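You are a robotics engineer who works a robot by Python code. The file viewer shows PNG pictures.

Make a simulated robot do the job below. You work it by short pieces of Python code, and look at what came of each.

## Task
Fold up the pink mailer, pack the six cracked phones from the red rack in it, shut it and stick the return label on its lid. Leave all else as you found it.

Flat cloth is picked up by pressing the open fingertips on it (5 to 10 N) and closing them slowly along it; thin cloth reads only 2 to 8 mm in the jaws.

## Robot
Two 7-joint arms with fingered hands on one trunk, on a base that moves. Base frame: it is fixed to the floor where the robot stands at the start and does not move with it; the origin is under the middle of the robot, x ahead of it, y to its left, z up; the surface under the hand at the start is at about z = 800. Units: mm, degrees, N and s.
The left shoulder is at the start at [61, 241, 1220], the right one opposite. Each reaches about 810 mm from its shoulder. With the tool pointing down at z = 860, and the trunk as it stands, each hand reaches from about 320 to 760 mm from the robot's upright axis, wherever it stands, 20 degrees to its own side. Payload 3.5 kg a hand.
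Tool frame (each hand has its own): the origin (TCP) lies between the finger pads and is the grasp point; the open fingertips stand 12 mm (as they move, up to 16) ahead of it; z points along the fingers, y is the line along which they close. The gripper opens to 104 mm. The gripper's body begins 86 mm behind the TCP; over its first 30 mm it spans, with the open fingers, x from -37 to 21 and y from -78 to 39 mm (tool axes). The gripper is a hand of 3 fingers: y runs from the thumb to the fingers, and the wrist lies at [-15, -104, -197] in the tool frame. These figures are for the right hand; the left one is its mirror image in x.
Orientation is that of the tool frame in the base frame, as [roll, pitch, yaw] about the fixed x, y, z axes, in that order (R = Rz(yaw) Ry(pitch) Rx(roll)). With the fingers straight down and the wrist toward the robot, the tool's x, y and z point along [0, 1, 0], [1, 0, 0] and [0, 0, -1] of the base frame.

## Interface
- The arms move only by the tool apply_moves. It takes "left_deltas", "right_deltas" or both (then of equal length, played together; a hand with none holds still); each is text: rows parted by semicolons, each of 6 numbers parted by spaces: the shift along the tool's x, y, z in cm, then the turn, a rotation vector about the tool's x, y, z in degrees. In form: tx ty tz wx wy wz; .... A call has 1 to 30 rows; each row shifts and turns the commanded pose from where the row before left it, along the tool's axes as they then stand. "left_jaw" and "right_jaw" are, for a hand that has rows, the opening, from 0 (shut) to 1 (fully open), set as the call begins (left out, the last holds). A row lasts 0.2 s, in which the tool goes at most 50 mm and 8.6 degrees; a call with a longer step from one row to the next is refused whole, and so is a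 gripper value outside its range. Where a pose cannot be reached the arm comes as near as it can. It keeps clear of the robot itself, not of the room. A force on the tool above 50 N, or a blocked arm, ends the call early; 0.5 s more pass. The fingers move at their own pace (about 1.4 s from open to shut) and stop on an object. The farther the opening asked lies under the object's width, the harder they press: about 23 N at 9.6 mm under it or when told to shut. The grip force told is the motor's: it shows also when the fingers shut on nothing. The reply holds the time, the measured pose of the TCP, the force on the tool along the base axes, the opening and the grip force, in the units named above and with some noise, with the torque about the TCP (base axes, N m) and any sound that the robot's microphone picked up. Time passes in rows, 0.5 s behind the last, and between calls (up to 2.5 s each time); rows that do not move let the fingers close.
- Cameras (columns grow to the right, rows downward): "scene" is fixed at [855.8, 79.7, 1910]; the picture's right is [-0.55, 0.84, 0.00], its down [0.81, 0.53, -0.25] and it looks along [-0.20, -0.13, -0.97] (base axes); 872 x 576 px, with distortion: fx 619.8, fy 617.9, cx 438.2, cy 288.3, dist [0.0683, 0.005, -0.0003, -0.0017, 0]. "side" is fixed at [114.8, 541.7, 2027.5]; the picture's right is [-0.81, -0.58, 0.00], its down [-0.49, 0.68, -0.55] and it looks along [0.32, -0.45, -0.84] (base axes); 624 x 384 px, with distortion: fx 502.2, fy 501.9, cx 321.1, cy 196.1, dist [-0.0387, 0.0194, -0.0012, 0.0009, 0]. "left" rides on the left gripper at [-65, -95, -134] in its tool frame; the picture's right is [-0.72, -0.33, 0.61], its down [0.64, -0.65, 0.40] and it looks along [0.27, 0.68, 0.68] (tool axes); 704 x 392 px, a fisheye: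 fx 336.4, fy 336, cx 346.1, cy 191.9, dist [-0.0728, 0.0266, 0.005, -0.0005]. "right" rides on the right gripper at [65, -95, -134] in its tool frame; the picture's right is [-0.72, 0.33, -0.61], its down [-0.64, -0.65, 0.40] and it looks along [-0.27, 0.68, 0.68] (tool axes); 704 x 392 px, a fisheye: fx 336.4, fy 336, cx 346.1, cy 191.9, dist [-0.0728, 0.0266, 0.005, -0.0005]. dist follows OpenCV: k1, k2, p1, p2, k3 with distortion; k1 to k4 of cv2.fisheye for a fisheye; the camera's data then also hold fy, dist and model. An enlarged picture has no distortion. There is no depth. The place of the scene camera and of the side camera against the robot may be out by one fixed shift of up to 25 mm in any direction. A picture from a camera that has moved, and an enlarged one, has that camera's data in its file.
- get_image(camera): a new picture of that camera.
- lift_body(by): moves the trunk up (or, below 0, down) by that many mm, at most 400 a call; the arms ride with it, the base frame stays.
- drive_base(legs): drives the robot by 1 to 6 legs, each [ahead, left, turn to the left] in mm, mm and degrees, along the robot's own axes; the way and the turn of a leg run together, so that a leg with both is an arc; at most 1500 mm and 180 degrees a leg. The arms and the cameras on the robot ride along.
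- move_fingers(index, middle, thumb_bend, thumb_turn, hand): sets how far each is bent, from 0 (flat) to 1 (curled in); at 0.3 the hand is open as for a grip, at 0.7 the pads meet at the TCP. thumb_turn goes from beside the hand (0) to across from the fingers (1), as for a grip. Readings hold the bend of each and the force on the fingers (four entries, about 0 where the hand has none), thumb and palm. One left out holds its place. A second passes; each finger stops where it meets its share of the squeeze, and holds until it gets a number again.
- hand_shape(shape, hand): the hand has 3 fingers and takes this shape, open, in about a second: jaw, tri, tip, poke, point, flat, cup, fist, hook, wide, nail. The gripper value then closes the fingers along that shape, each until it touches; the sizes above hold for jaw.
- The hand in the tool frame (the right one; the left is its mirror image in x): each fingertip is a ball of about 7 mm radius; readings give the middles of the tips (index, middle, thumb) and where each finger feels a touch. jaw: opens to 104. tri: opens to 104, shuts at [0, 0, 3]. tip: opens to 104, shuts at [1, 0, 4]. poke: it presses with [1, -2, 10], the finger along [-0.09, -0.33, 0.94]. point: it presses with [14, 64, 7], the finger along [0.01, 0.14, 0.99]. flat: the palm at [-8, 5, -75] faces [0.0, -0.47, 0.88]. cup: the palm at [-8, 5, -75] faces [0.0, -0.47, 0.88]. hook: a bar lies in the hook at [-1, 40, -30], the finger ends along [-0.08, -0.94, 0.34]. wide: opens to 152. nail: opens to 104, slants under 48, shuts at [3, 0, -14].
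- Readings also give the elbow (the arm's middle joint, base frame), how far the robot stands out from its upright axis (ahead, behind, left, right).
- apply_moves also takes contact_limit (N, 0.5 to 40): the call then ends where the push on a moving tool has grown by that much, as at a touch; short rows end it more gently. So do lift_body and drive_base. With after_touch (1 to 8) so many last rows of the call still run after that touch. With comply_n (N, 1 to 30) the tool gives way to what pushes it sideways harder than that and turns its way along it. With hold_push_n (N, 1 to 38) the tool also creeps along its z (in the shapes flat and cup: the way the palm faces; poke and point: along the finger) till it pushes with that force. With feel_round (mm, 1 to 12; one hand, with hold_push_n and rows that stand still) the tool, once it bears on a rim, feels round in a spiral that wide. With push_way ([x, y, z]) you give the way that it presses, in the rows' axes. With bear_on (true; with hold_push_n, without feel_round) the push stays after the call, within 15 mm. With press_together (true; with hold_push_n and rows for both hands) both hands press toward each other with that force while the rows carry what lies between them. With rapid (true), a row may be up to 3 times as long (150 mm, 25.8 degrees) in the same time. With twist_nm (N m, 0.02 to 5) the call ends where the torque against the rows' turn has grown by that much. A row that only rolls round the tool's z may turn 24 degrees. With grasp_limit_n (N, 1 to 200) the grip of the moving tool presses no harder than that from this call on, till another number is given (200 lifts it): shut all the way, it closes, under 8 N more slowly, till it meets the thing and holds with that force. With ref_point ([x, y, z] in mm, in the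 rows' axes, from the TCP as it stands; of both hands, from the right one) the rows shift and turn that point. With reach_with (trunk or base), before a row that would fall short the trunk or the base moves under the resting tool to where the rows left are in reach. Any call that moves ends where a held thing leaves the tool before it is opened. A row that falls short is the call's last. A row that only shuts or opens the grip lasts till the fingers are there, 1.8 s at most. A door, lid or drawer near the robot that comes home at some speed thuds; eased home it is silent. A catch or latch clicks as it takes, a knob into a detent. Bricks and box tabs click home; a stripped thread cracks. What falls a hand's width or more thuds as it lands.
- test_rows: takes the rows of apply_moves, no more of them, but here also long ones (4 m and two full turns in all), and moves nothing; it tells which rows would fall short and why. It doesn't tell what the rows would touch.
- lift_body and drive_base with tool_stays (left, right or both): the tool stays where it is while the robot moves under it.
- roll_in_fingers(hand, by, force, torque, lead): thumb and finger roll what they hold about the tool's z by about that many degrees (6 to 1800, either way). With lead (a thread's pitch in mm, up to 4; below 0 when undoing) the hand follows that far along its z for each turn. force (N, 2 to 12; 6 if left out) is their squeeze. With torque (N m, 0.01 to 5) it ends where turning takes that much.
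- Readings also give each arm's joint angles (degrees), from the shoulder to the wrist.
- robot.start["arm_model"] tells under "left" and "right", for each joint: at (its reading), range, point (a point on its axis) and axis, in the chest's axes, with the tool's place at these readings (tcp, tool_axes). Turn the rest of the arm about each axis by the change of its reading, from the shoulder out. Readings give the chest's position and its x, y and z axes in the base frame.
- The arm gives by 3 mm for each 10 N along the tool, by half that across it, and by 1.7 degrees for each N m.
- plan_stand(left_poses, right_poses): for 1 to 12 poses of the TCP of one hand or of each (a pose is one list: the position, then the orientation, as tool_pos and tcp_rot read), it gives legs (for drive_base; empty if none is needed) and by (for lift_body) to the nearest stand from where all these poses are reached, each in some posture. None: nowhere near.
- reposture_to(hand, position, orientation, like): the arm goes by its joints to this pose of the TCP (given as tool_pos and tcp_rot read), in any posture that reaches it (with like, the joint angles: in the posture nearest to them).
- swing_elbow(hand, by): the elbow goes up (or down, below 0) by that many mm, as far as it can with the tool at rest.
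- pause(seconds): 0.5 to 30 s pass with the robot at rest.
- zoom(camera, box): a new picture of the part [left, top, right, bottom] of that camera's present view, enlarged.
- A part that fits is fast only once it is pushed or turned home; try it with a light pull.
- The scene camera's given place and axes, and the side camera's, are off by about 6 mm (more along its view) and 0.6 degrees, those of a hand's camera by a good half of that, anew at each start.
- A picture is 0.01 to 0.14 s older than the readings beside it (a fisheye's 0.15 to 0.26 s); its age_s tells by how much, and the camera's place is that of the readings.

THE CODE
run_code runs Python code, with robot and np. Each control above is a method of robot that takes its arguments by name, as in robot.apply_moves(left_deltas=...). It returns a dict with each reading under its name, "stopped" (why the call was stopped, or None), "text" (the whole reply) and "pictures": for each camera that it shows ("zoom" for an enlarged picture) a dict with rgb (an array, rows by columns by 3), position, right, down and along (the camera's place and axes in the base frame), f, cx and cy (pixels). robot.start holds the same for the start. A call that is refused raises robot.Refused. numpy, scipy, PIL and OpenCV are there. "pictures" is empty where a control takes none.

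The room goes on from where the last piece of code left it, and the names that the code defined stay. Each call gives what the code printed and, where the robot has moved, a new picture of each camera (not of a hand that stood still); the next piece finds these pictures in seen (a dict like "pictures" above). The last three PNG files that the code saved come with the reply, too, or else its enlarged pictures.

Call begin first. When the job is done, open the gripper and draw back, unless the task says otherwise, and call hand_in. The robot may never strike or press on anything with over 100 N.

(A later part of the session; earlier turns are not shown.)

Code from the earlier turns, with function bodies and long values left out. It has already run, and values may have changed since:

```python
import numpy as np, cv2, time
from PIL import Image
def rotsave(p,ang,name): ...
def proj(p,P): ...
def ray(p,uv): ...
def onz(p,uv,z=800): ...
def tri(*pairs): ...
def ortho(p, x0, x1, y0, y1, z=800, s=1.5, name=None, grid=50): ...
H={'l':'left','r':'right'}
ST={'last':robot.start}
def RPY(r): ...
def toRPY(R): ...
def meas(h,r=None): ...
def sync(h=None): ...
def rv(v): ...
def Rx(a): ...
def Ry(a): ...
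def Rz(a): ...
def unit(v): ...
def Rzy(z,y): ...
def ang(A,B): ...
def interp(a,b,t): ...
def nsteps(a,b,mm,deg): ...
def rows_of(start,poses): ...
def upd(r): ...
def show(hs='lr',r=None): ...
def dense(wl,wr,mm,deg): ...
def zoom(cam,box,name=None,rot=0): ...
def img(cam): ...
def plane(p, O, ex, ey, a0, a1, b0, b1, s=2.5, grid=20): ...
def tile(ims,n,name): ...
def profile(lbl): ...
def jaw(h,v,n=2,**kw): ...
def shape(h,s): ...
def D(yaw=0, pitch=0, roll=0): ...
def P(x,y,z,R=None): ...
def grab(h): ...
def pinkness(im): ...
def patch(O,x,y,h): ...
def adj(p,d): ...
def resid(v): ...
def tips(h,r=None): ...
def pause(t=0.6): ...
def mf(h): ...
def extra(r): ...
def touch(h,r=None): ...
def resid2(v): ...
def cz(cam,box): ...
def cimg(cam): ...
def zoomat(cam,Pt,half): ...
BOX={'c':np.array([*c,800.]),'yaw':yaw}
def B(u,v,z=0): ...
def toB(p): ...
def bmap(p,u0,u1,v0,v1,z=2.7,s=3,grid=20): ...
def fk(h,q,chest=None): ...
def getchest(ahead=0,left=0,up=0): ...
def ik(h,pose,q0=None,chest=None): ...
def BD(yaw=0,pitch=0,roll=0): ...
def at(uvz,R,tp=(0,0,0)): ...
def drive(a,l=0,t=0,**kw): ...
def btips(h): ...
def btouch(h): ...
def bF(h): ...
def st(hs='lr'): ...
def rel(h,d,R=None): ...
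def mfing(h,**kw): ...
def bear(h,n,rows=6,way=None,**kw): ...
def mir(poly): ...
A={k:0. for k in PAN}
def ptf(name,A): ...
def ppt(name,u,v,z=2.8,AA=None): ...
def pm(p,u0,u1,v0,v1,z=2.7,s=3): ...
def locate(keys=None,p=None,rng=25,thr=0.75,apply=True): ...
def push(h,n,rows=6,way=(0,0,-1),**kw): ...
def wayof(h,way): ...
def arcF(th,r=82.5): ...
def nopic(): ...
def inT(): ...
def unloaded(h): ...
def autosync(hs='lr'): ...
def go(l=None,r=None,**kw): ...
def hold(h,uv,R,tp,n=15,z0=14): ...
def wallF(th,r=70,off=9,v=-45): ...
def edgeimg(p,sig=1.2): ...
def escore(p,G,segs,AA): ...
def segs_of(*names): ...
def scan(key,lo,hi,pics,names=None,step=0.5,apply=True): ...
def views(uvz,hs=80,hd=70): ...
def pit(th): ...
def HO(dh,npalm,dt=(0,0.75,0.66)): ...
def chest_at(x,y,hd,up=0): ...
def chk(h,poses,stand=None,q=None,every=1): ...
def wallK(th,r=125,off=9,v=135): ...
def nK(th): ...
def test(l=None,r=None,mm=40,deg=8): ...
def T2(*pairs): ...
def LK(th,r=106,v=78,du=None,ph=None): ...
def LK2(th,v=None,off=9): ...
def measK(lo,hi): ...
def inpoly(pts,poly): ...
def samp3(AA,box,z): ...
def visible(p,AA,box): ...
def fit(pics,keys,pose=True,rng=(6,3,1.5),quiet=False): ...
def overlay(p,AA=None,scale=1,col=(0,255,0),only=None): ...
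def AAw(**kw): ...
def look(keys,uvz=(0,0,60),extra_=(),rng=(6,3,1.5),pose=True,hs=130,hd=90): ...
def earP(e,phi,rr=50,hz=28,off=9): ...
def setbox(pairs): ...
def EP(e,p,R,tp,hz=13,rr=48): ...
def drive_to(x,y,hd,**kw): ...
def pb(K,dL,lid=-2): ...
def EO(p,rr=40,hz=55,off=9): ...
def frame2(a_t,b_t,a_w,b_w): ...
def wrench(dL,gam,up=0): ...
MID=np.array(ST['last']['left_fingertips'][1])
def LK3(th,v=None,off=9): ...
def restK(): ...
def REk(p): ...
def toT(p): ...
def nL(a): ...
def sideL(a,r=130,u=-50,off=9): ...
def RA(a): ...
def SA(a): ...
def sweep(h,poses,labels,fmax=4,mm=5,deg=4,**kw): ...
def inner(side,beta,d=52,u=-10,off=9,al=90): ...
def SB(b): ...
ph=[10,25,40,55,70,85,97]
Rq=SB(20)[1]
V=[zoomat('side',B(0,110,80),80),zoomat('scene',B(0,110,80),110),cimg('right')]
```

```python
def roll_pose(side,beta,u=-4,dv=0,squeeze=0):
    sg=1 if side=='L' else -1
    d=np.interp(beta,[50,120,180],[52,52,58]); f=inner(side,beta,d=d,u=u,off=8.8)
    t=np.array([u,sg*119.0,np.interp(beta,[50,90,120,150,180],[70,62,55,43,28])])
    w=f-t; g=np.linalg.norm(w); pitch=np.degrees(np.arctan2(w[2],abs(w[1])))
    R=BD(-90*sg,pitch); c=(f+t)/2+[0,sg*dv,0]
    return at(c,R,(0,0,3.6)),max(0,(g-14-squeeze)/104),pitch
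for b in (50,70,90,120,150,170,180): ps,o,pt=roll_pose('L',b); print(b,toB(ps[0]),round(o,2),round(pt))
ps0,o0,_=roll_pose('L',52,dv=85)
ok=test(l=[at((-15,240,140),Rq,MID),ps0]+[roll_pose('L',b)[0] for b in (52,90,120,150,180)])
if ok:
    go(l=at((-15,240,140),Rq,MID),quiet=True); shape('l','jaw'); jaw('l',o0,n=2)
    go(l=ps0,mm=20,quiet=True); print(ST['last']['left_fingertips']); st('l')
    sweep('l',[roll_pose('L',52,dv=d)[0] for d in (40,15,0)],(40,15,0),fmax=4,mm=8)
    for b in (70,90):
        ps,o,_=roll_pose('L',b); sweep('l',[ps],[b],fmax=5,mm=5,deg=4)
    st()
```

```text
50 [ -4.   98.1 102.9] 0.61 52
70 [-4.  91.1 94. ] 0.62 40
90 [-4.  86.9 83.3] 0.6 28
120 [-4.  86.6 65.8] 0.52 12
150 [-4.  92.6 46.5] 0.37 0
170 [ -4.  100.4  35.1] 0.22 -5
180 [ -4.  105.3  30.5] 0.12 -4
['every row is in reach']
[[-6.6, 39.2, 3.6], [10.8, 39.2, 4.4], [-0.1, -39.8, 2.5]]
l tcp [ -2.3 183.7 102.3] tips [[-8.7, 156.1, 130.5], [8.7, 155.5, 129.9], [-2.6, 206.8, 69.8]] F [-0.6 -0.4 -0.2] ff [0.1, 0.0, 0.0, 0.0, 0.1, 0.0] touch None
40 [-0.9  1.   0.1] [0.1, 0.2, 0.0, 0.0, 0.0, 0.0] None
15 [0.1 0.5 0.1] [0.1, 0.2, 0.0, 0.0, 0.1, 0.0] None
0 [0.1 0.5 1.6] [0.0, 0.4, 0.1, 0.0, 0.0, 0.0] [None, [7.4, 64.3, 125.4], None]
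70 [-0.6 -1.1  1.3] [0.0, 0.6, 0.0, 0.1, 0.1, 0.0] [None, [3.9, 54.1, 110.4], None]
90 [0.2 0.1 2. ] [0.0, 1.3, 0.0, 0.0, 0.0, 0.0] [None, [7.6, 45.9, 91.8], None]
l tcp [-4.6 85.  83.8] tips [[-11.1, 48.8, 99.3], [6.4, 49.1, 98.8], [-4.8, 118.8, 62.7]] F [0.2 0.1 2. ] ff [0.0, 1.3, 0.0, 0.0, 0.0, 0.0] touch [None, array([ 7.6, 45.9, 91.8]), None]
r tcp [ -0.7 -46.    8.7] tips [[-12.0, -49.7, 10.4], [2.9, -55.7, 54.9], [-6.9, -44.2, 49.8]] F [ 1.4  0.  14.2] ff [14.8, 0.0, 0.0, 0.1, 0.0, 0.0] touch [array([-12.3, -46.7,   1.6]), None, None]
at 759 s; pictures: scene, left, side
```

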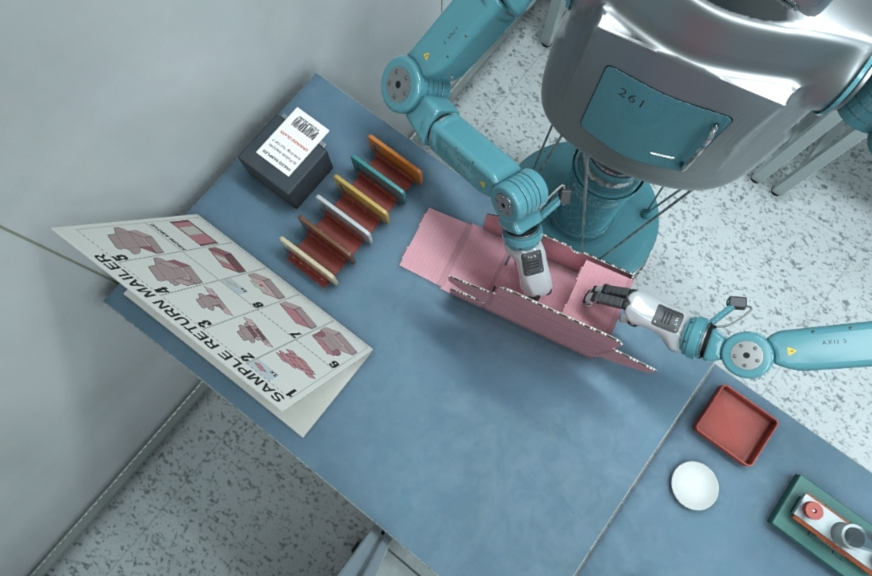

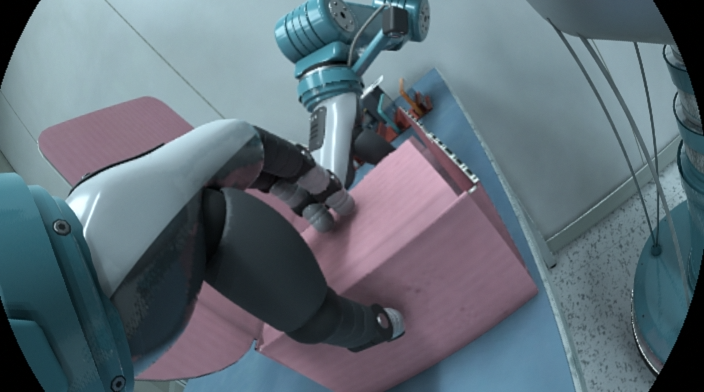

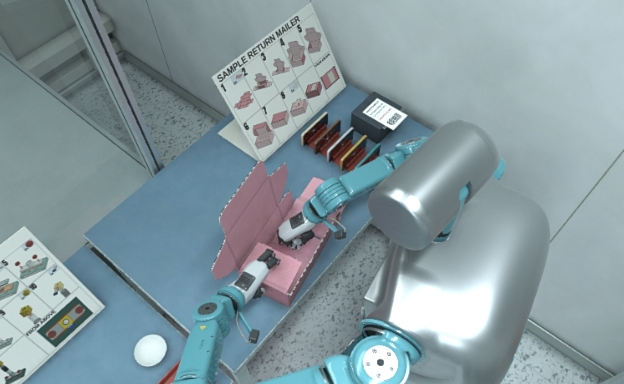

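```python
import inspect
print(A); print(BOX)
st()
for b in [90,100,110,120,130,140,150,160,170,180]:
    ps,o,pt=roll_pose('L',b); print(b,np.round(toB(ps[0]),1),round(o,3),pt)
```

```text
{'base': 0.0, 'F': 84.875, 'K': 84.75, 'lid': 0.375, 'tuck': -1.875, 'eKL': 87.875, 'eFL': 89.375, 'oL': 68.0, 'sL': 22.0, 'iL': 27.0, 'dL': -1.25, 'eKR': -1.875, 'eFR': 0.0, 'oR': 0.0, 'sR': 0.0, 'iR': 0.0, 'dR': -1.875}
{'c': array([512.9, 119.3, 800. ]), 'yaw': 8.034736174512085}
l tcp [-4.6 85.  83.8] tips [[-11.1, 48.8, 99.3], [6.4, 49.1, 98.8], [-4.8, 118.8, 62.7]] F [0.2 0.1 2. ] ff [0.0, 1.3, 0.0, 0.0, 0.0, 0.0] touch [None, array([ 7.6, 45.9, 91.8]), None]
r tcp [ -0.7 -46.    8.7] tips [[-12.0, -49.7, 10.4], [2.9, -55.7, 54.9], [-6.9, -44.2, 49.8]] F [ 1.4  0.  14.2] ff [14.8, 0.0, 0.0, 0.1, 0.0, 0.0] touch [array([-12.3, -46.7,   1.6]), None, None]
90 [-4.  86.9 83.3] 0.604 28.25230986442022
100 [-4.  86.  77.5] 0.584 22.84484158707249
110 [-4.  85.9 71.6] 0.555 17.54916584570887
120 [-4.  86.6 65.8] 0.519 12.342745718856913
130 [-4.  87.7 59. ] 0.482 8.025671157904895
140 [-4.  89.8 52.6] 0.434 3.8092459210280523
150 [-4.  92.6 46.5] 0.374 -0.28279340469623937
160 [-4.  96.2 40.4] 0.302 -2.936558701599632
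170 [ -4.  100.4  35.1] 0.218 -4.707891422436831
180 [ -4.  105.3  30.5] 0.124 -4.480439649785207
at 759 s; pictures: none, as the robot has not moved
```

```python
for b in [100,110,120]:
    ps,o,pt=roll_pose('L',b)
    ok=sweep('l',[ps],[b],fmax=6,lj=o)
    print(btips('l').tolist(), extra(ST['last']))
    if not ok: break
A.update(oL=88,sL=b/2,iL=b/2)
V=[zoomat('scene',B(0,60,60),90),zoomat('side',B(0,60,60),70),cimg('left'),cimg('right')]
tile([overlay(V[0]).resize((872,576)),overlay(V[1]).resize((872,576)),overlay(V[2],scale=1.2),overlay(V[3],scale=1.2)],2,'a.png')
```

```text
100 [0.5 0.8 0.9] [0.0, 1.2, 0.0, 0.0, 0.0, 0.0] [None, [6.6, 47.2, 82.1], None]
[[-10.4, 49.5, 90.3], [6.2, 48.8, 90.4], [-4.6, 119.0, 60.6]] []
110 [ 0.1 -0.2  1. ] [0.0, 1.6, 0.1, 0.1, 0.1, 0.0] [None, [8.4, 49.4, 71.3], None]
[[-10.2, 49.9, 79.6], [6.9, 50.5, 80.0], [-4.0, 121.2, 57.6]] []
120 [-0.6 -0.6  1.7] [0.3, 1.3, 0.1, 0.0, 0.1, 0.0] [[-8.7, 54.5, 64.3], [9.0, 50.0, 61.6], None]
[[-8.8, 51.0, 70.3], [7.4, 51.5, 69.9], [-3.4, 118.2, 55.5]] []
at 762 s; pictures: scene, left, side, a.png
```

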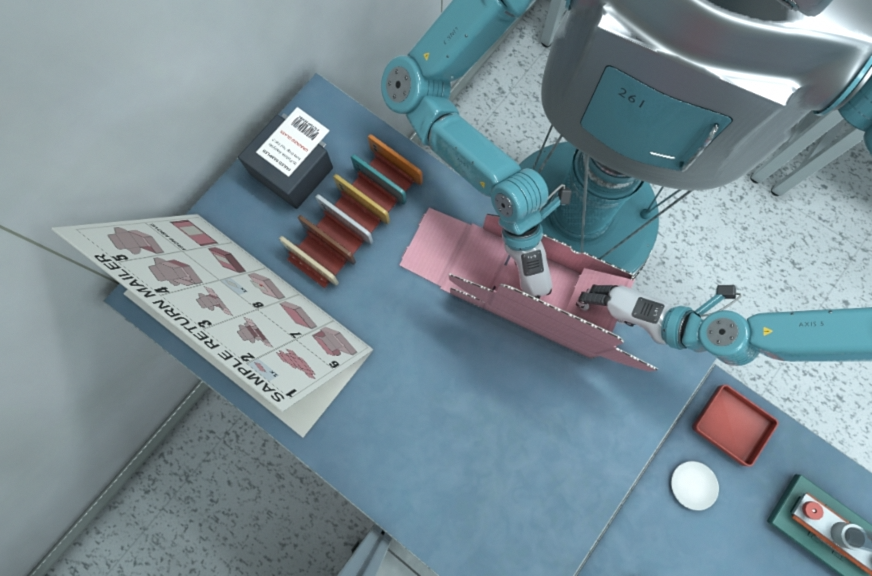

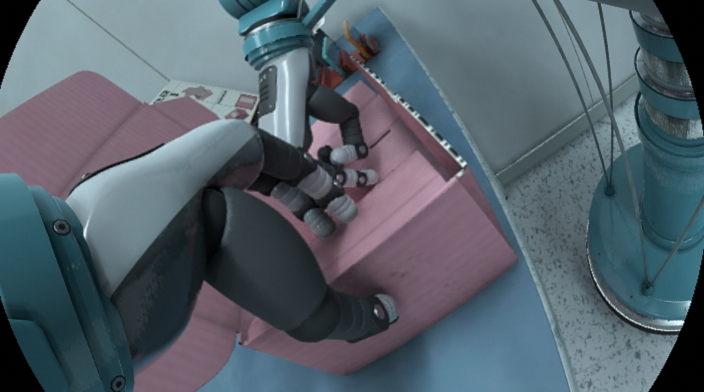

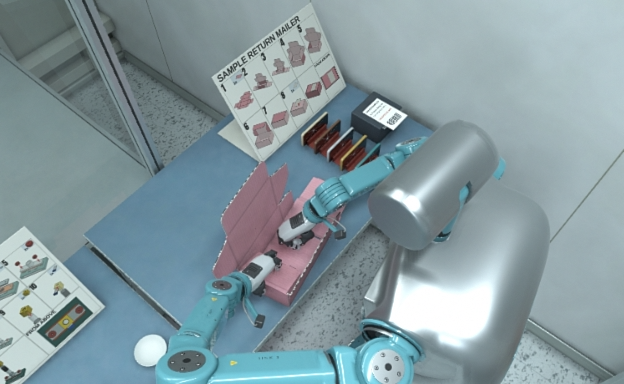

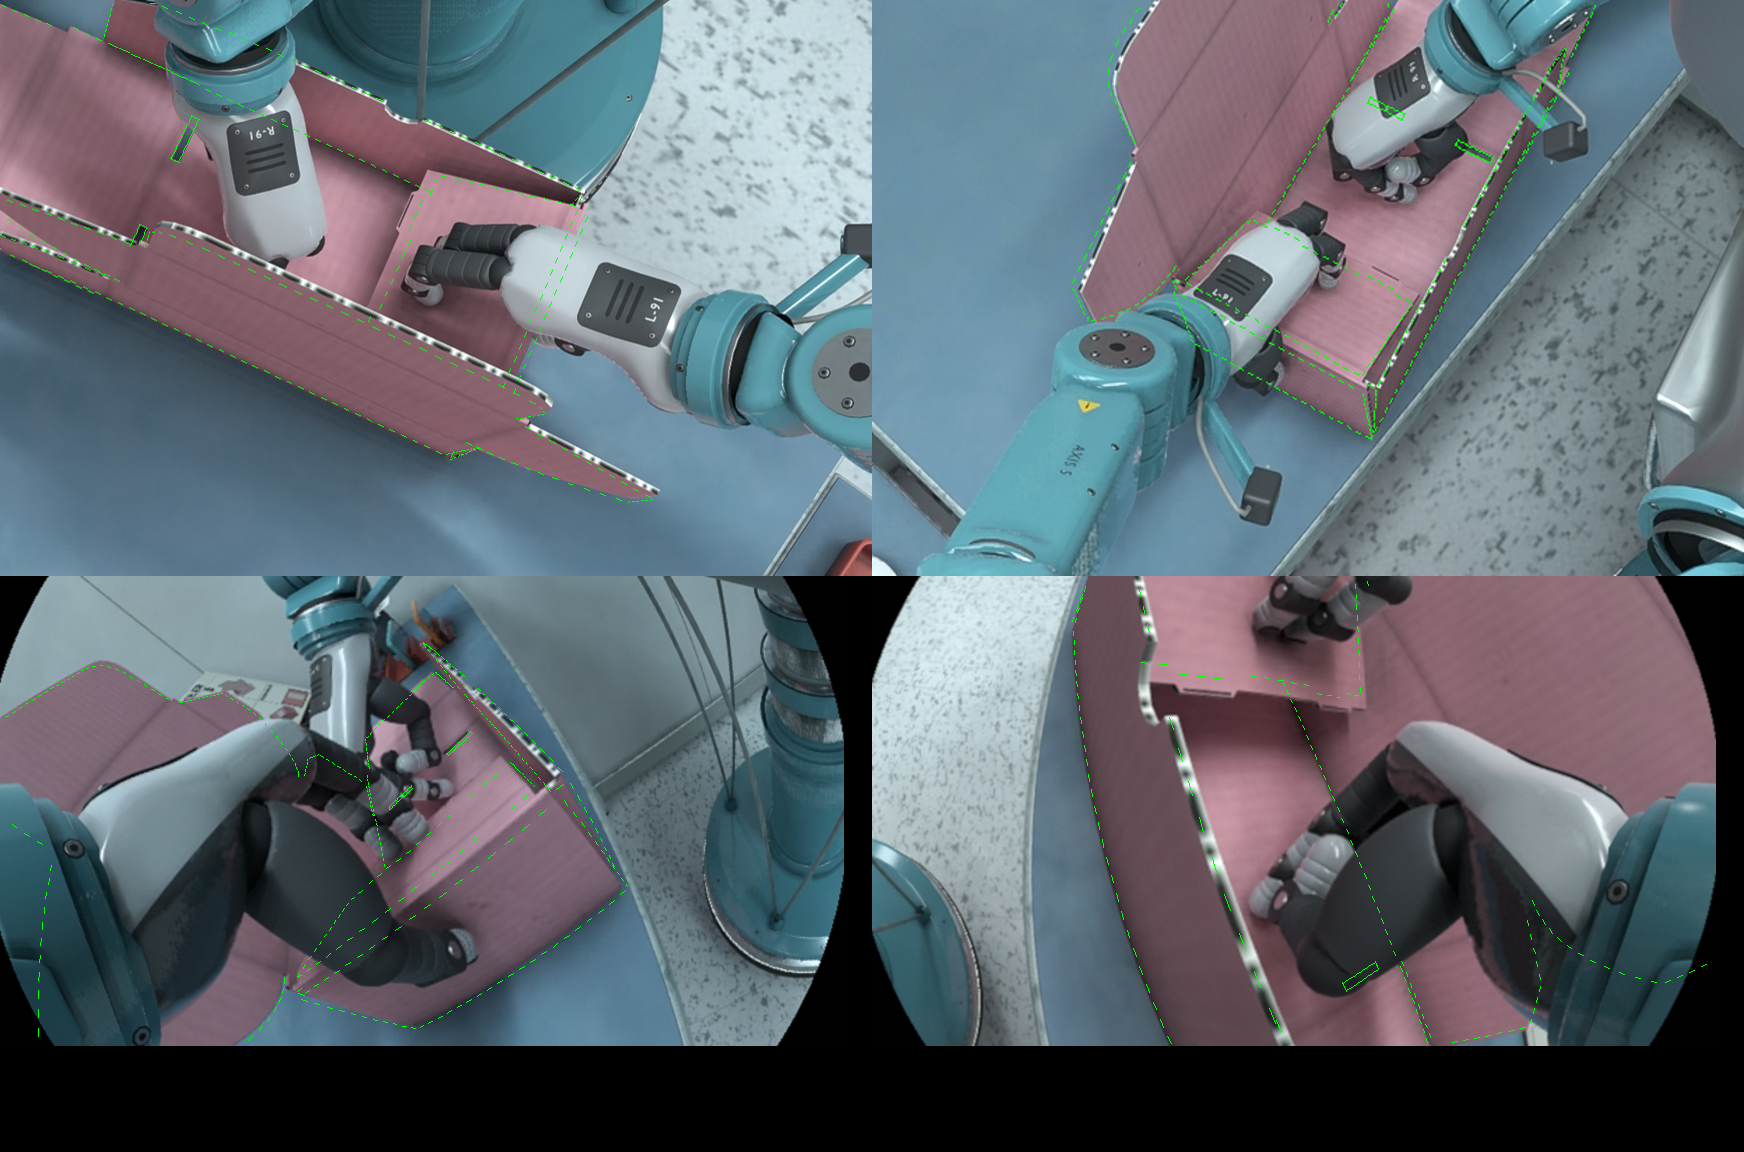

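```python
fit(V,['oL','sL','iL'],pose=False,rng=(10,5,2))
for b in [130,140,150]:
    ps,o,pt=roll_pose('L',b)
    ok=sweep('l',[ps],[b],fmax=6,lj=o)
    print(btips('l').tolist(), extra(ST['last']))
    if not ok: break
A.update(sL=b/2,iL=b/2)
V=[zoomat('scene',B(0,60,60),90),zoomat('side',B(0,60,60),70),cimg('left'),cimg('right')]
fit(V,['oL','sL','iL'],pose=False,rng=(10,5,2))
tile([overlay(V[0]).resize((872,576)),overlay(V[1]).resize((872,576)),overlay(V[2],scale=1.2),overlay(V[3],scale=1.2)],2,'a.png')
```

```text
fit {'oL': 92.8, 'sL': 55.0, 'iL': 60.0} moved [0. 0.] 0.0
130 [-1.  -0.9  1.4] [0.7, 1.4, 0.1, 0.0, 0.0, 0.0] [[-8.6, 58.7, 55.5], [8.4, 56.4, 52.7], None]
[[-9.2, 55.0, 59.2], [6.7, 55.0, 60.1], [-3.0, 118.9, 51.5]] []
140 [-0.3 -1.   2.1] [0.6, 1.5, 0.0, 0.1, 0.0, 0.1] [[-9.3, 63.2, 47.6], [8.3, 61.0, 45.6], None]
[[-8.9, 57.8, 51.4], [7.7, 58.1, 51.8], [-3.5, 119.5, 48.3]] []
150 [-0.8 -1.7  1.1] [1.7, 0.4, 0.0, 0.1, 1.1, 0.0] [[-9.4, 73.0, 39.5], [7.1, 71.5, 40.0], [-2.9, 109.8, 43.6]]
[[-9.9, 67.8, 41.5], [7.3, 67.4, 43.6], [-4.5, 115.6, 44.0]] []
fit {'oL': 90.8, 'sL': 74.0, 'iL': 74.5} moved [0. 0.] 0.0
at 765 s; pictures: scene, left, side, a.png
```

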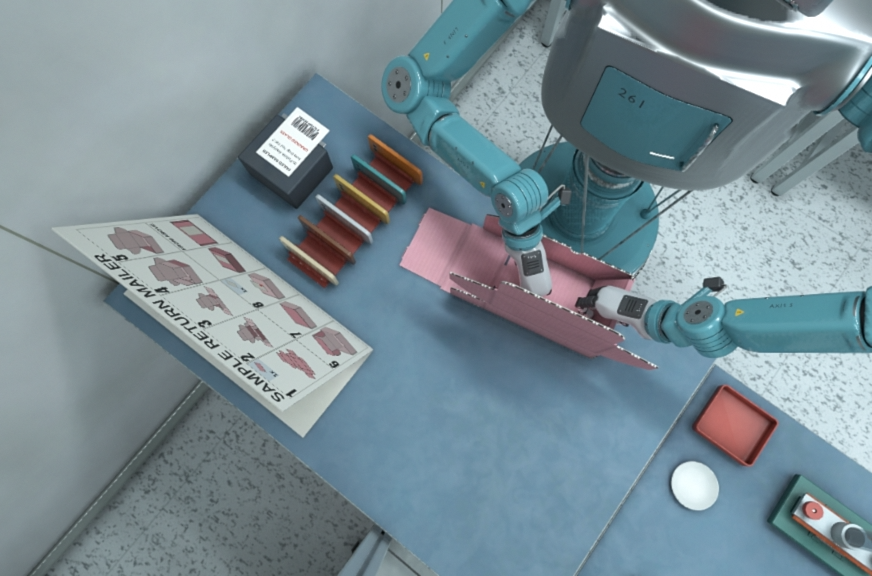

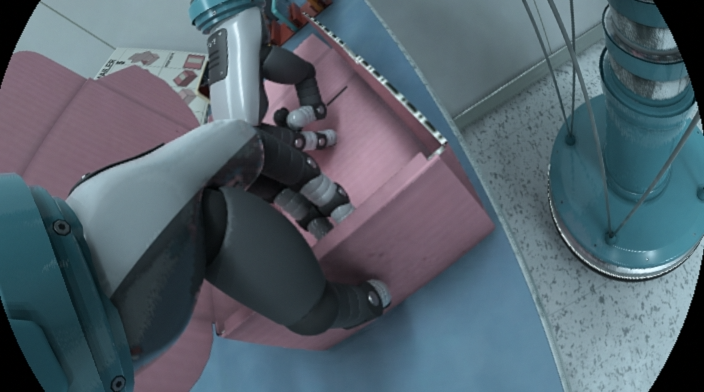

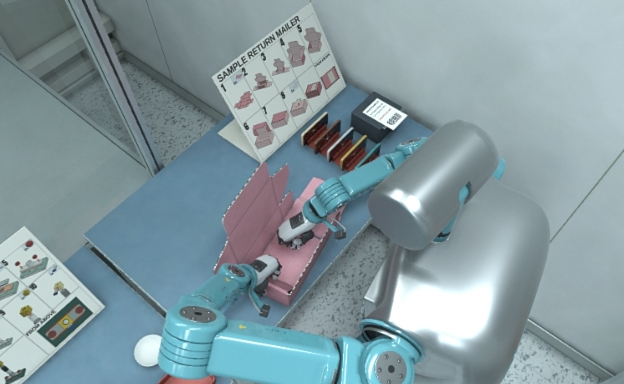

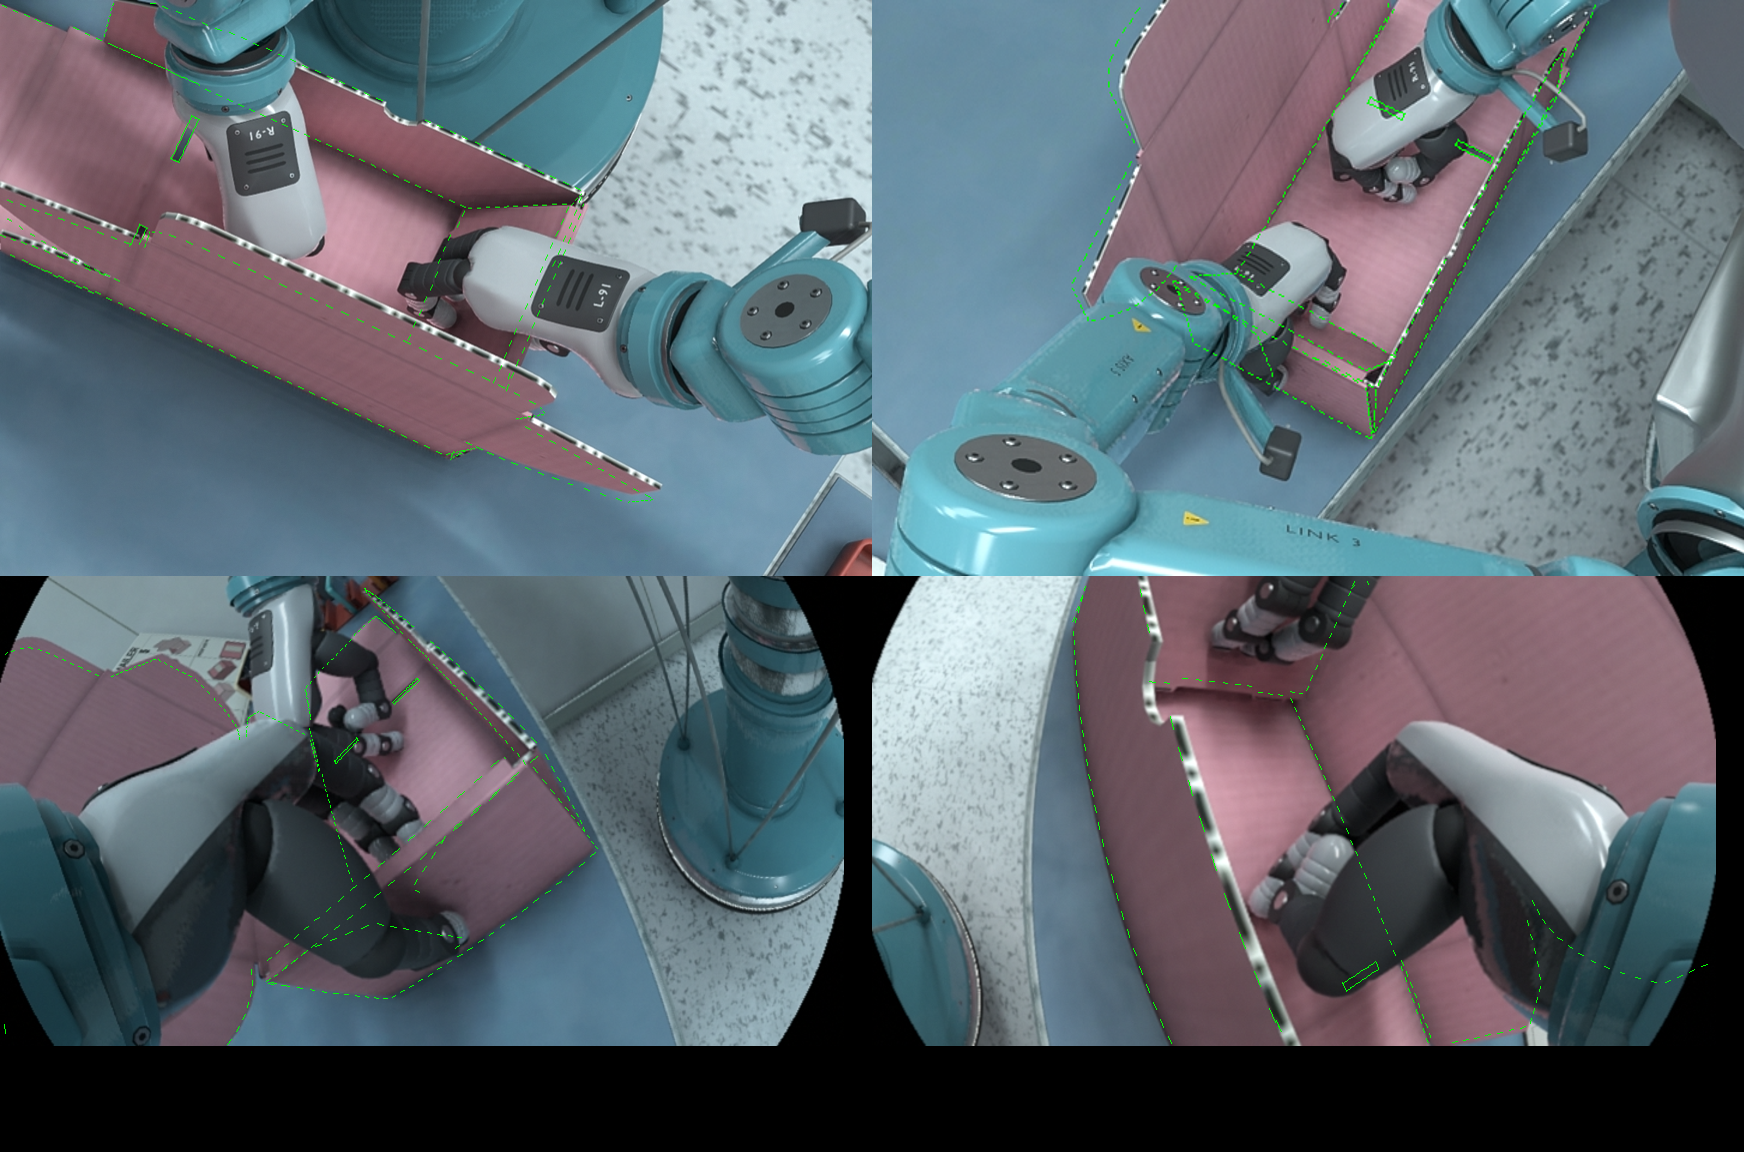

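```python
for b in [157,164,170,175,180]:
    ps,o,pt=roll_pose('L',b)
    ok=sweep('l',[ps],[b],fmax=8,lj=o)
    print(btips('l').tolist(), extra(ST['last']))
    if not ok: break
A.update(sL=b/2,iL=b/2)
V=[zoomat('scene',B(0,60,60),90),zoomat('side',B(0,60,60),70),cimg('left'),cimg('right')]
fit(V,['K','F','lid','oL','sL','iL'],pose=False,rng=(6,3,1.5))
tile([overlay(V[0]).resize((872,576)),overlay(V[1]).resize((872,576)),overlay(V[2],scale=1.2),overlay(V[3],scale=1.2)],2,'a.png')
```

```text
STOPPED stopped in row 1 (left hand): the held thing left the tool; the commanded pose is now the measured one
157 [ 0.1 -2.4  1.2] [0.9, 0.7, 0.0, 0.0, 0.0, 0.0] [[-8.7, 74.5, 37.6], [8.1, 73.7, 37.2], None]
ABORT
[[-9.5, 68.2, 39.8], [7.7, 68.2, 40.7], [-3.9, 117.9, 42.6]] []
fit {'K': 86.2, 'F': 86.0, 'lid': 0.8, 'oL': 90.4, 'sL': 72.5, 'iL': 78.5} moved [0. 0.] 0.0
at 766 s; pictures: scene, side, a.png
```

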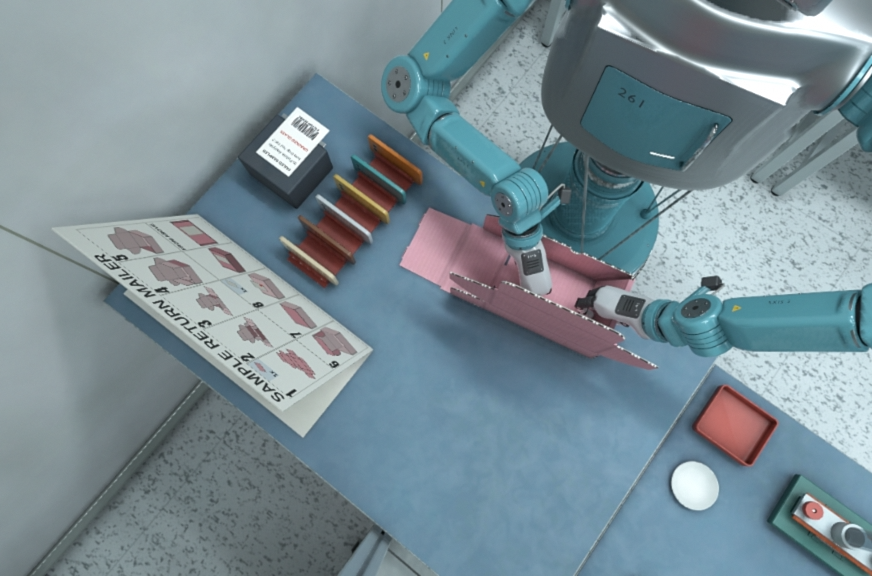

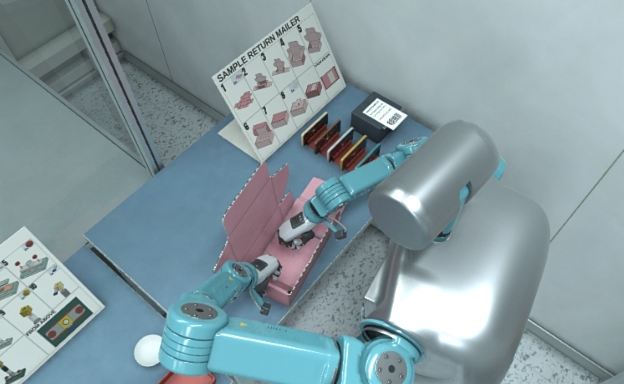

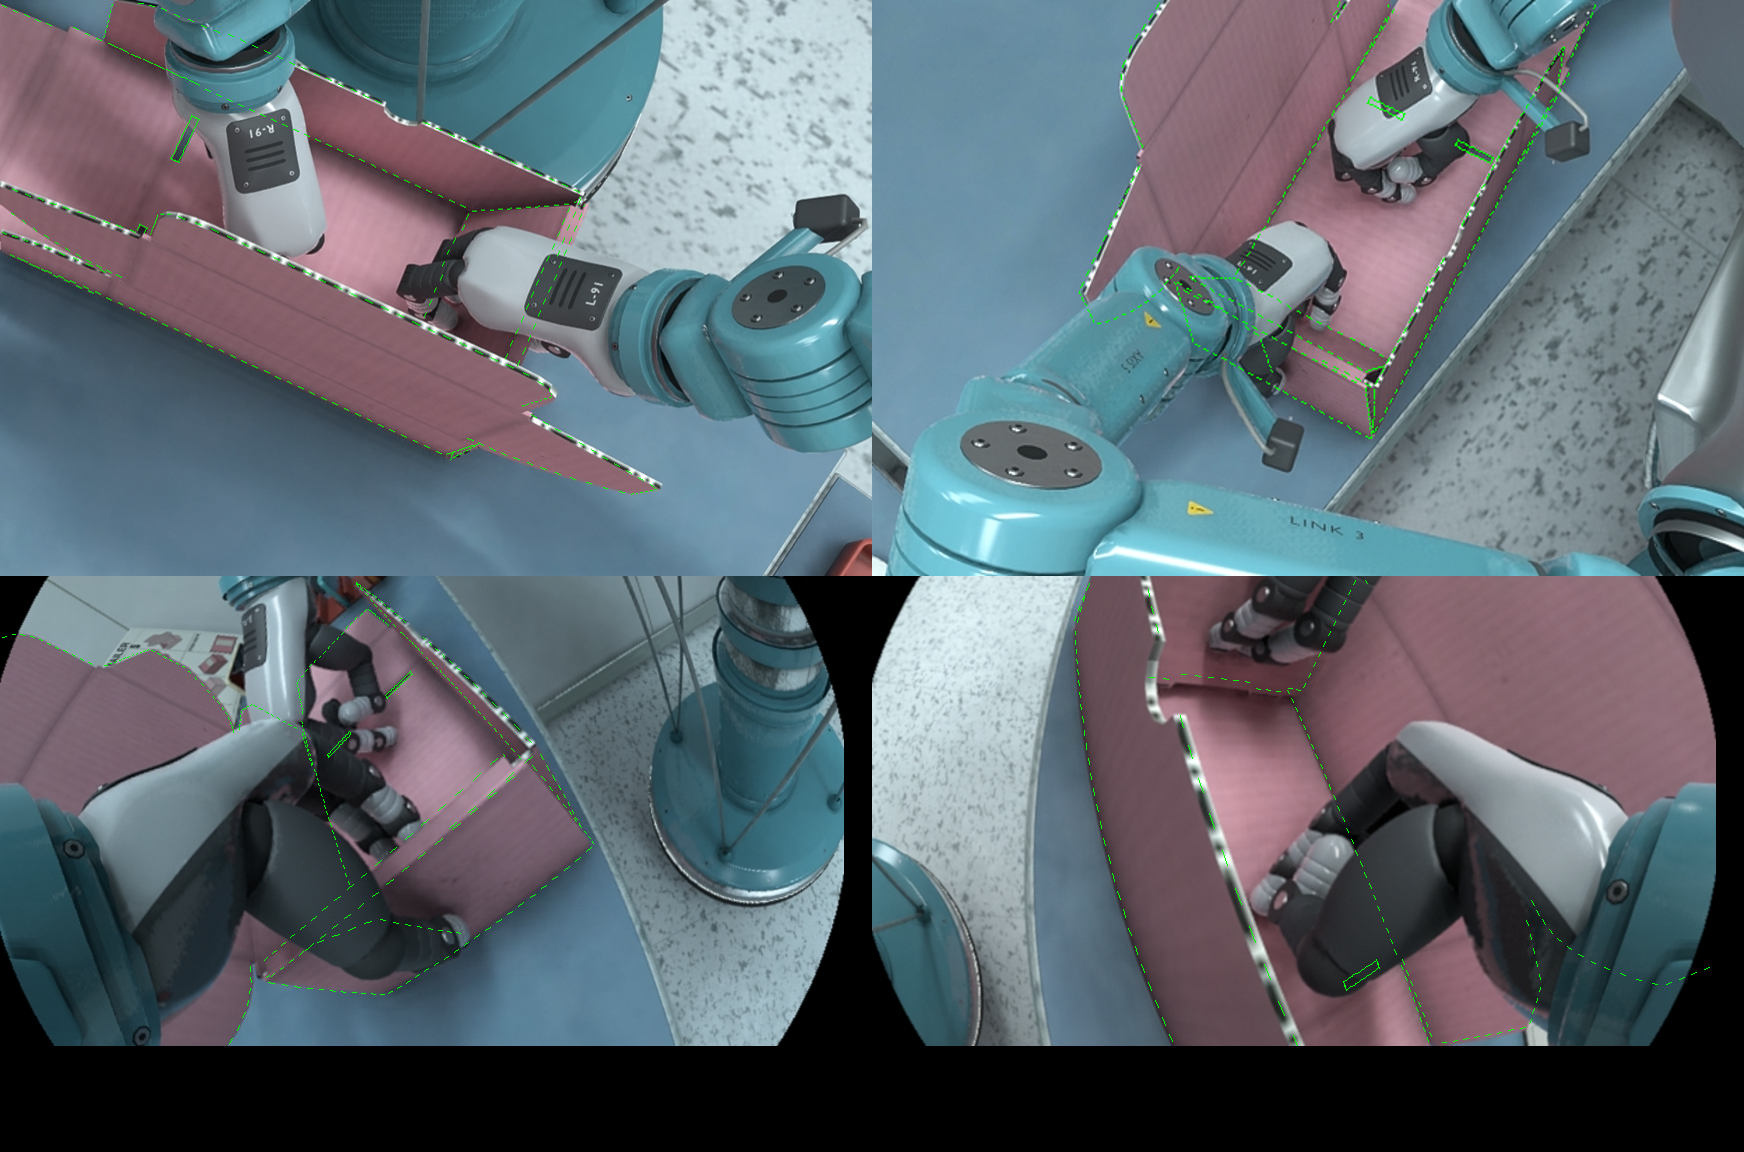

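```python
sync('l')
for b in [158,165,171,176,180]:
    ps,o,pt=roll_pose('L',b)
    for k in range(3):
        ok=sweep('l',[ps],[b],fmax=8,lj=o)
        print(btips('l').tolist(), extra(ST['last']))
        if ok or 'left the tool' not in str(ST['last']['stopped']): break
        sync('l')
    if not ok: break
A.update(sL=b/2,iL=b/2)
V=[zoomat('scene',B(0,60,60),90),zoomat('side',B(0,60,60),70),cimg('left'),cimg('right')]
fit(V,['K','F','lid','oL','sL','iL'],pose=False,rng=(6,3,1.5))
tile([overlay(V[0]).resize((872,576)),overlay(V[1]).resize((872,576)),overlay(V[2],scale=1.2),overlay(V[3],scale=1.2)],2,'a.png')
```

```text
158 [ 0.9 -0.8  1.3] [0.7, 0.7, 0.0, 0.0, 0.0, 0.0] [[-11.0, 78.1, 36.6], [7.4, 78.8, 37.2], None]
[[-11.5, 72.0, 38.6], [6.2, 72.0, 38.7], [-5.0, 119.9, 42.2]] []
165 [-1.  -1.2  2.3] [3.1, 1.2, 0.0, 0.1, 3.2, 0.1] [[-11.3, 83.7, 32.4], [6.4, 83.7, 31.2], [-4.6, 109.7, 36.3]]
[[-10.8, 78.1, 33.6], [6.5, 78.7, 33.6], [-4.6, 115.5, 37.7]] []
171 [-0.7 -3.9  4.1] [8.7, 4.4, 0.1, 0.1, 7.9, 0.0] [[-10.1, 84.7, 32.0], [6.0, 85.1, 31.2], [-3.8, 109.6, 36.5]]
ABORT
[[-10.8, 80.1, 33.1], [6.9, 80.1, 32.8], [-3.5, 115.7, 37.5]] []
fit {'K': 85.1, 'F': 86.4, 'lid': 3.0, 'oL': 90.4, 'sL': 76.5, 'iL': 78.8} moved [0. 0.] 0.0
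at 768 s; pictures: scene, left, side, a.png
```

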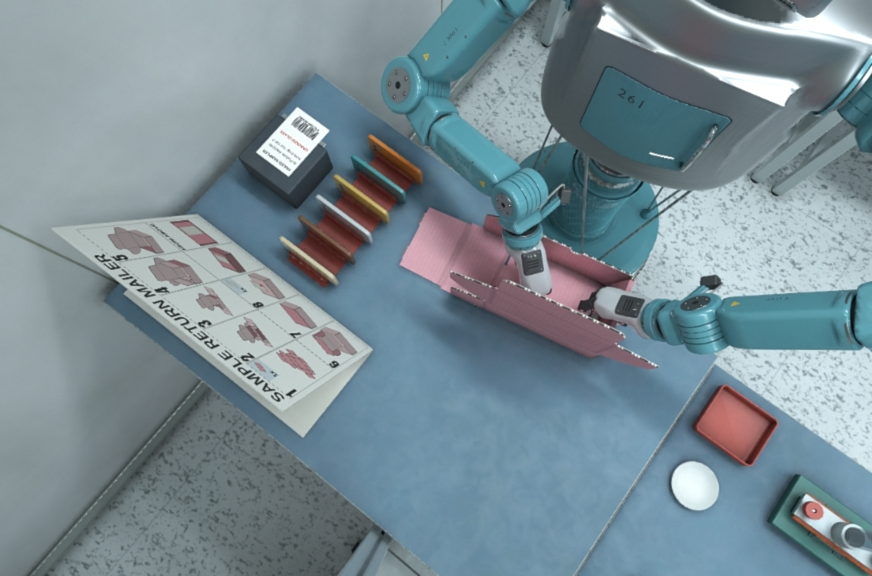

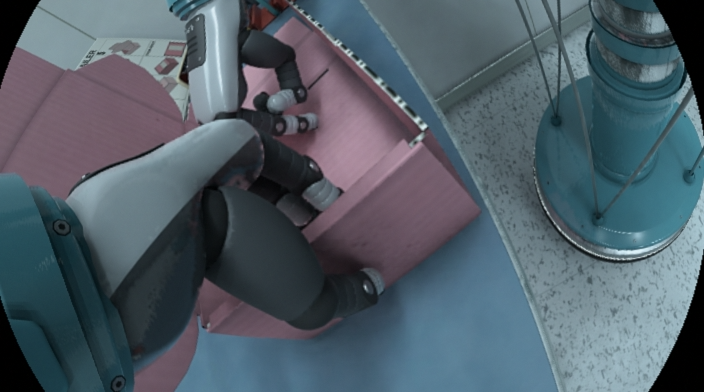

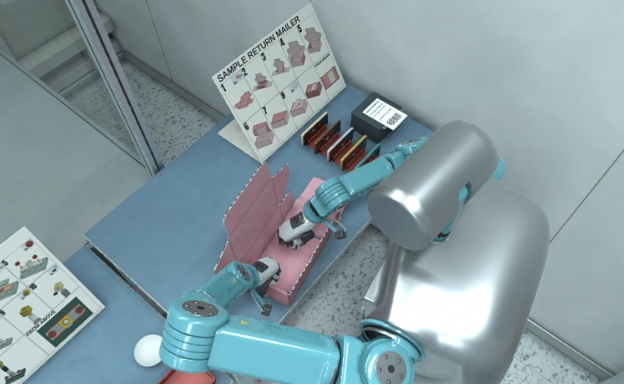

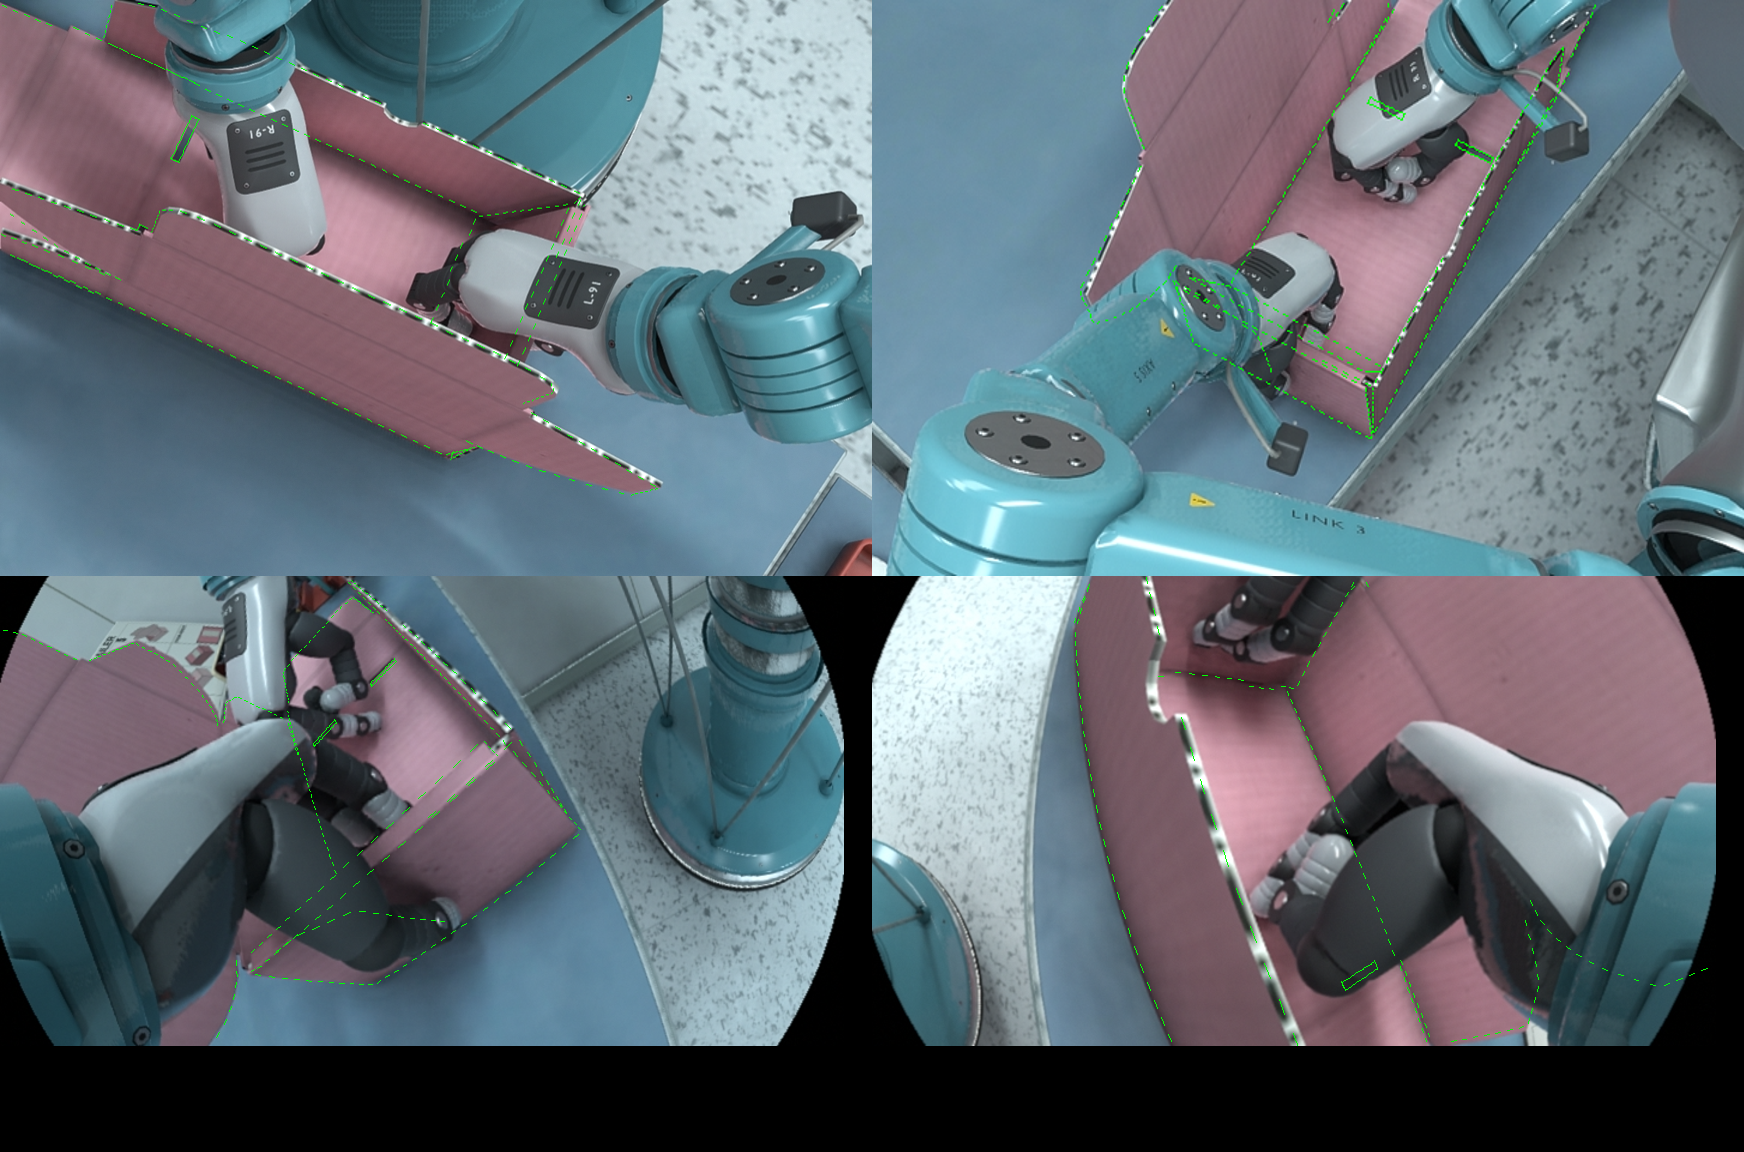

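```python
Z=[zoomat('right',B(0,80,15),70),zoomat('left',B(-66,103,75),50),zoomat('scene',B(-50,95,50),30),zoomat('side',B(-55,100,60),25),zoomat('left',B(66,103,75),50)]
tile([Image.fromarray(z['rgb']).resize((660,int(660*z['rgb'].shape[0]/z['rgb'].shape[1]))) for z in Z],3,'a.png')
print(ST['last']['text'])
```

```text
clock: 768.0
left_tool_pos: [494.9, 216.9, 838.1]
left_tcp_rot: [-175.7, -0.5, 8.1]
left_force: [-0.1, -4.0, 4.1]
left_torque: [-0.13, -0.02, -0.01]
left_gripper_width: 24.0
left_gripper_force: 11.9
left_shape: jaw
left_bend: [0.61, 0.6, 0.62, 1.0]
left_finger forces: [8.7, 4.4, 0.1, 0.1, 7.9, 0.0]
left_fingertips: [[-6.7, 19.4, 3.5], [11.0, 19.5, 3.9], [0.7, -16.4, 1.8]]
left_touch: [[-6.0, 14.9, 4.9], [10.2, 14.6, 5.9], [0.4, -10.3, 2.4]]
left_joint angles: [120.6, 24.1, -147.3, 110.9, -37.0, 10.7, 120.5]
left_elbow: [399.3, 459.4, 1256.2]
right_tool_pos: [517.2, 73.9, 810.1]
right_tcp_rot: [179.4, -0.3, 138.2]
right_force: [1.1, 0.1, 16.8]
right_still pressing with: 14
right_torque: [-0.08, 0.15, -0.02]
right_gripper_width: 0.1
right_gripper_force: 0.2
right_shape: poke
right_bend: [0.75, 0.93, 1.0, 1.0]
right_finger forces: [16.3, 0.1, 0.0, 0.1, 0.1, 0.1]
right_fingertips: [[4.0, -10.2, -0.4], [-9.4, -3.1, -46.3], [5.6, -3.2, -41.1]]
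right_touch: [[7.8, -8.6, 6.7], -, -]
right_joint angles: [40.7, 31.4, -59.3, 119.8, 28.3, -71.6, 27.5]
right_elbow: [369.0, -272.6, 949.6]
left joints allow a turn about the tool's z of: [340.0, 0.0]
trunk travel left (down, up): [-271.0, 483.0]
robot x, y, heading: [97.3, 74.0, 6.7]
stands out: [473.0, 240.0, 421.0, 448.0]
chest position: [151.0, 77.7, 1176.1]
chest axes: [[0.9817, 0.1159, -0.1511], [-0.1172, 0.9931, 0.0002], [0.1501, 0.0175, 0.9885]]
at 768 s; pictures: a.png
```

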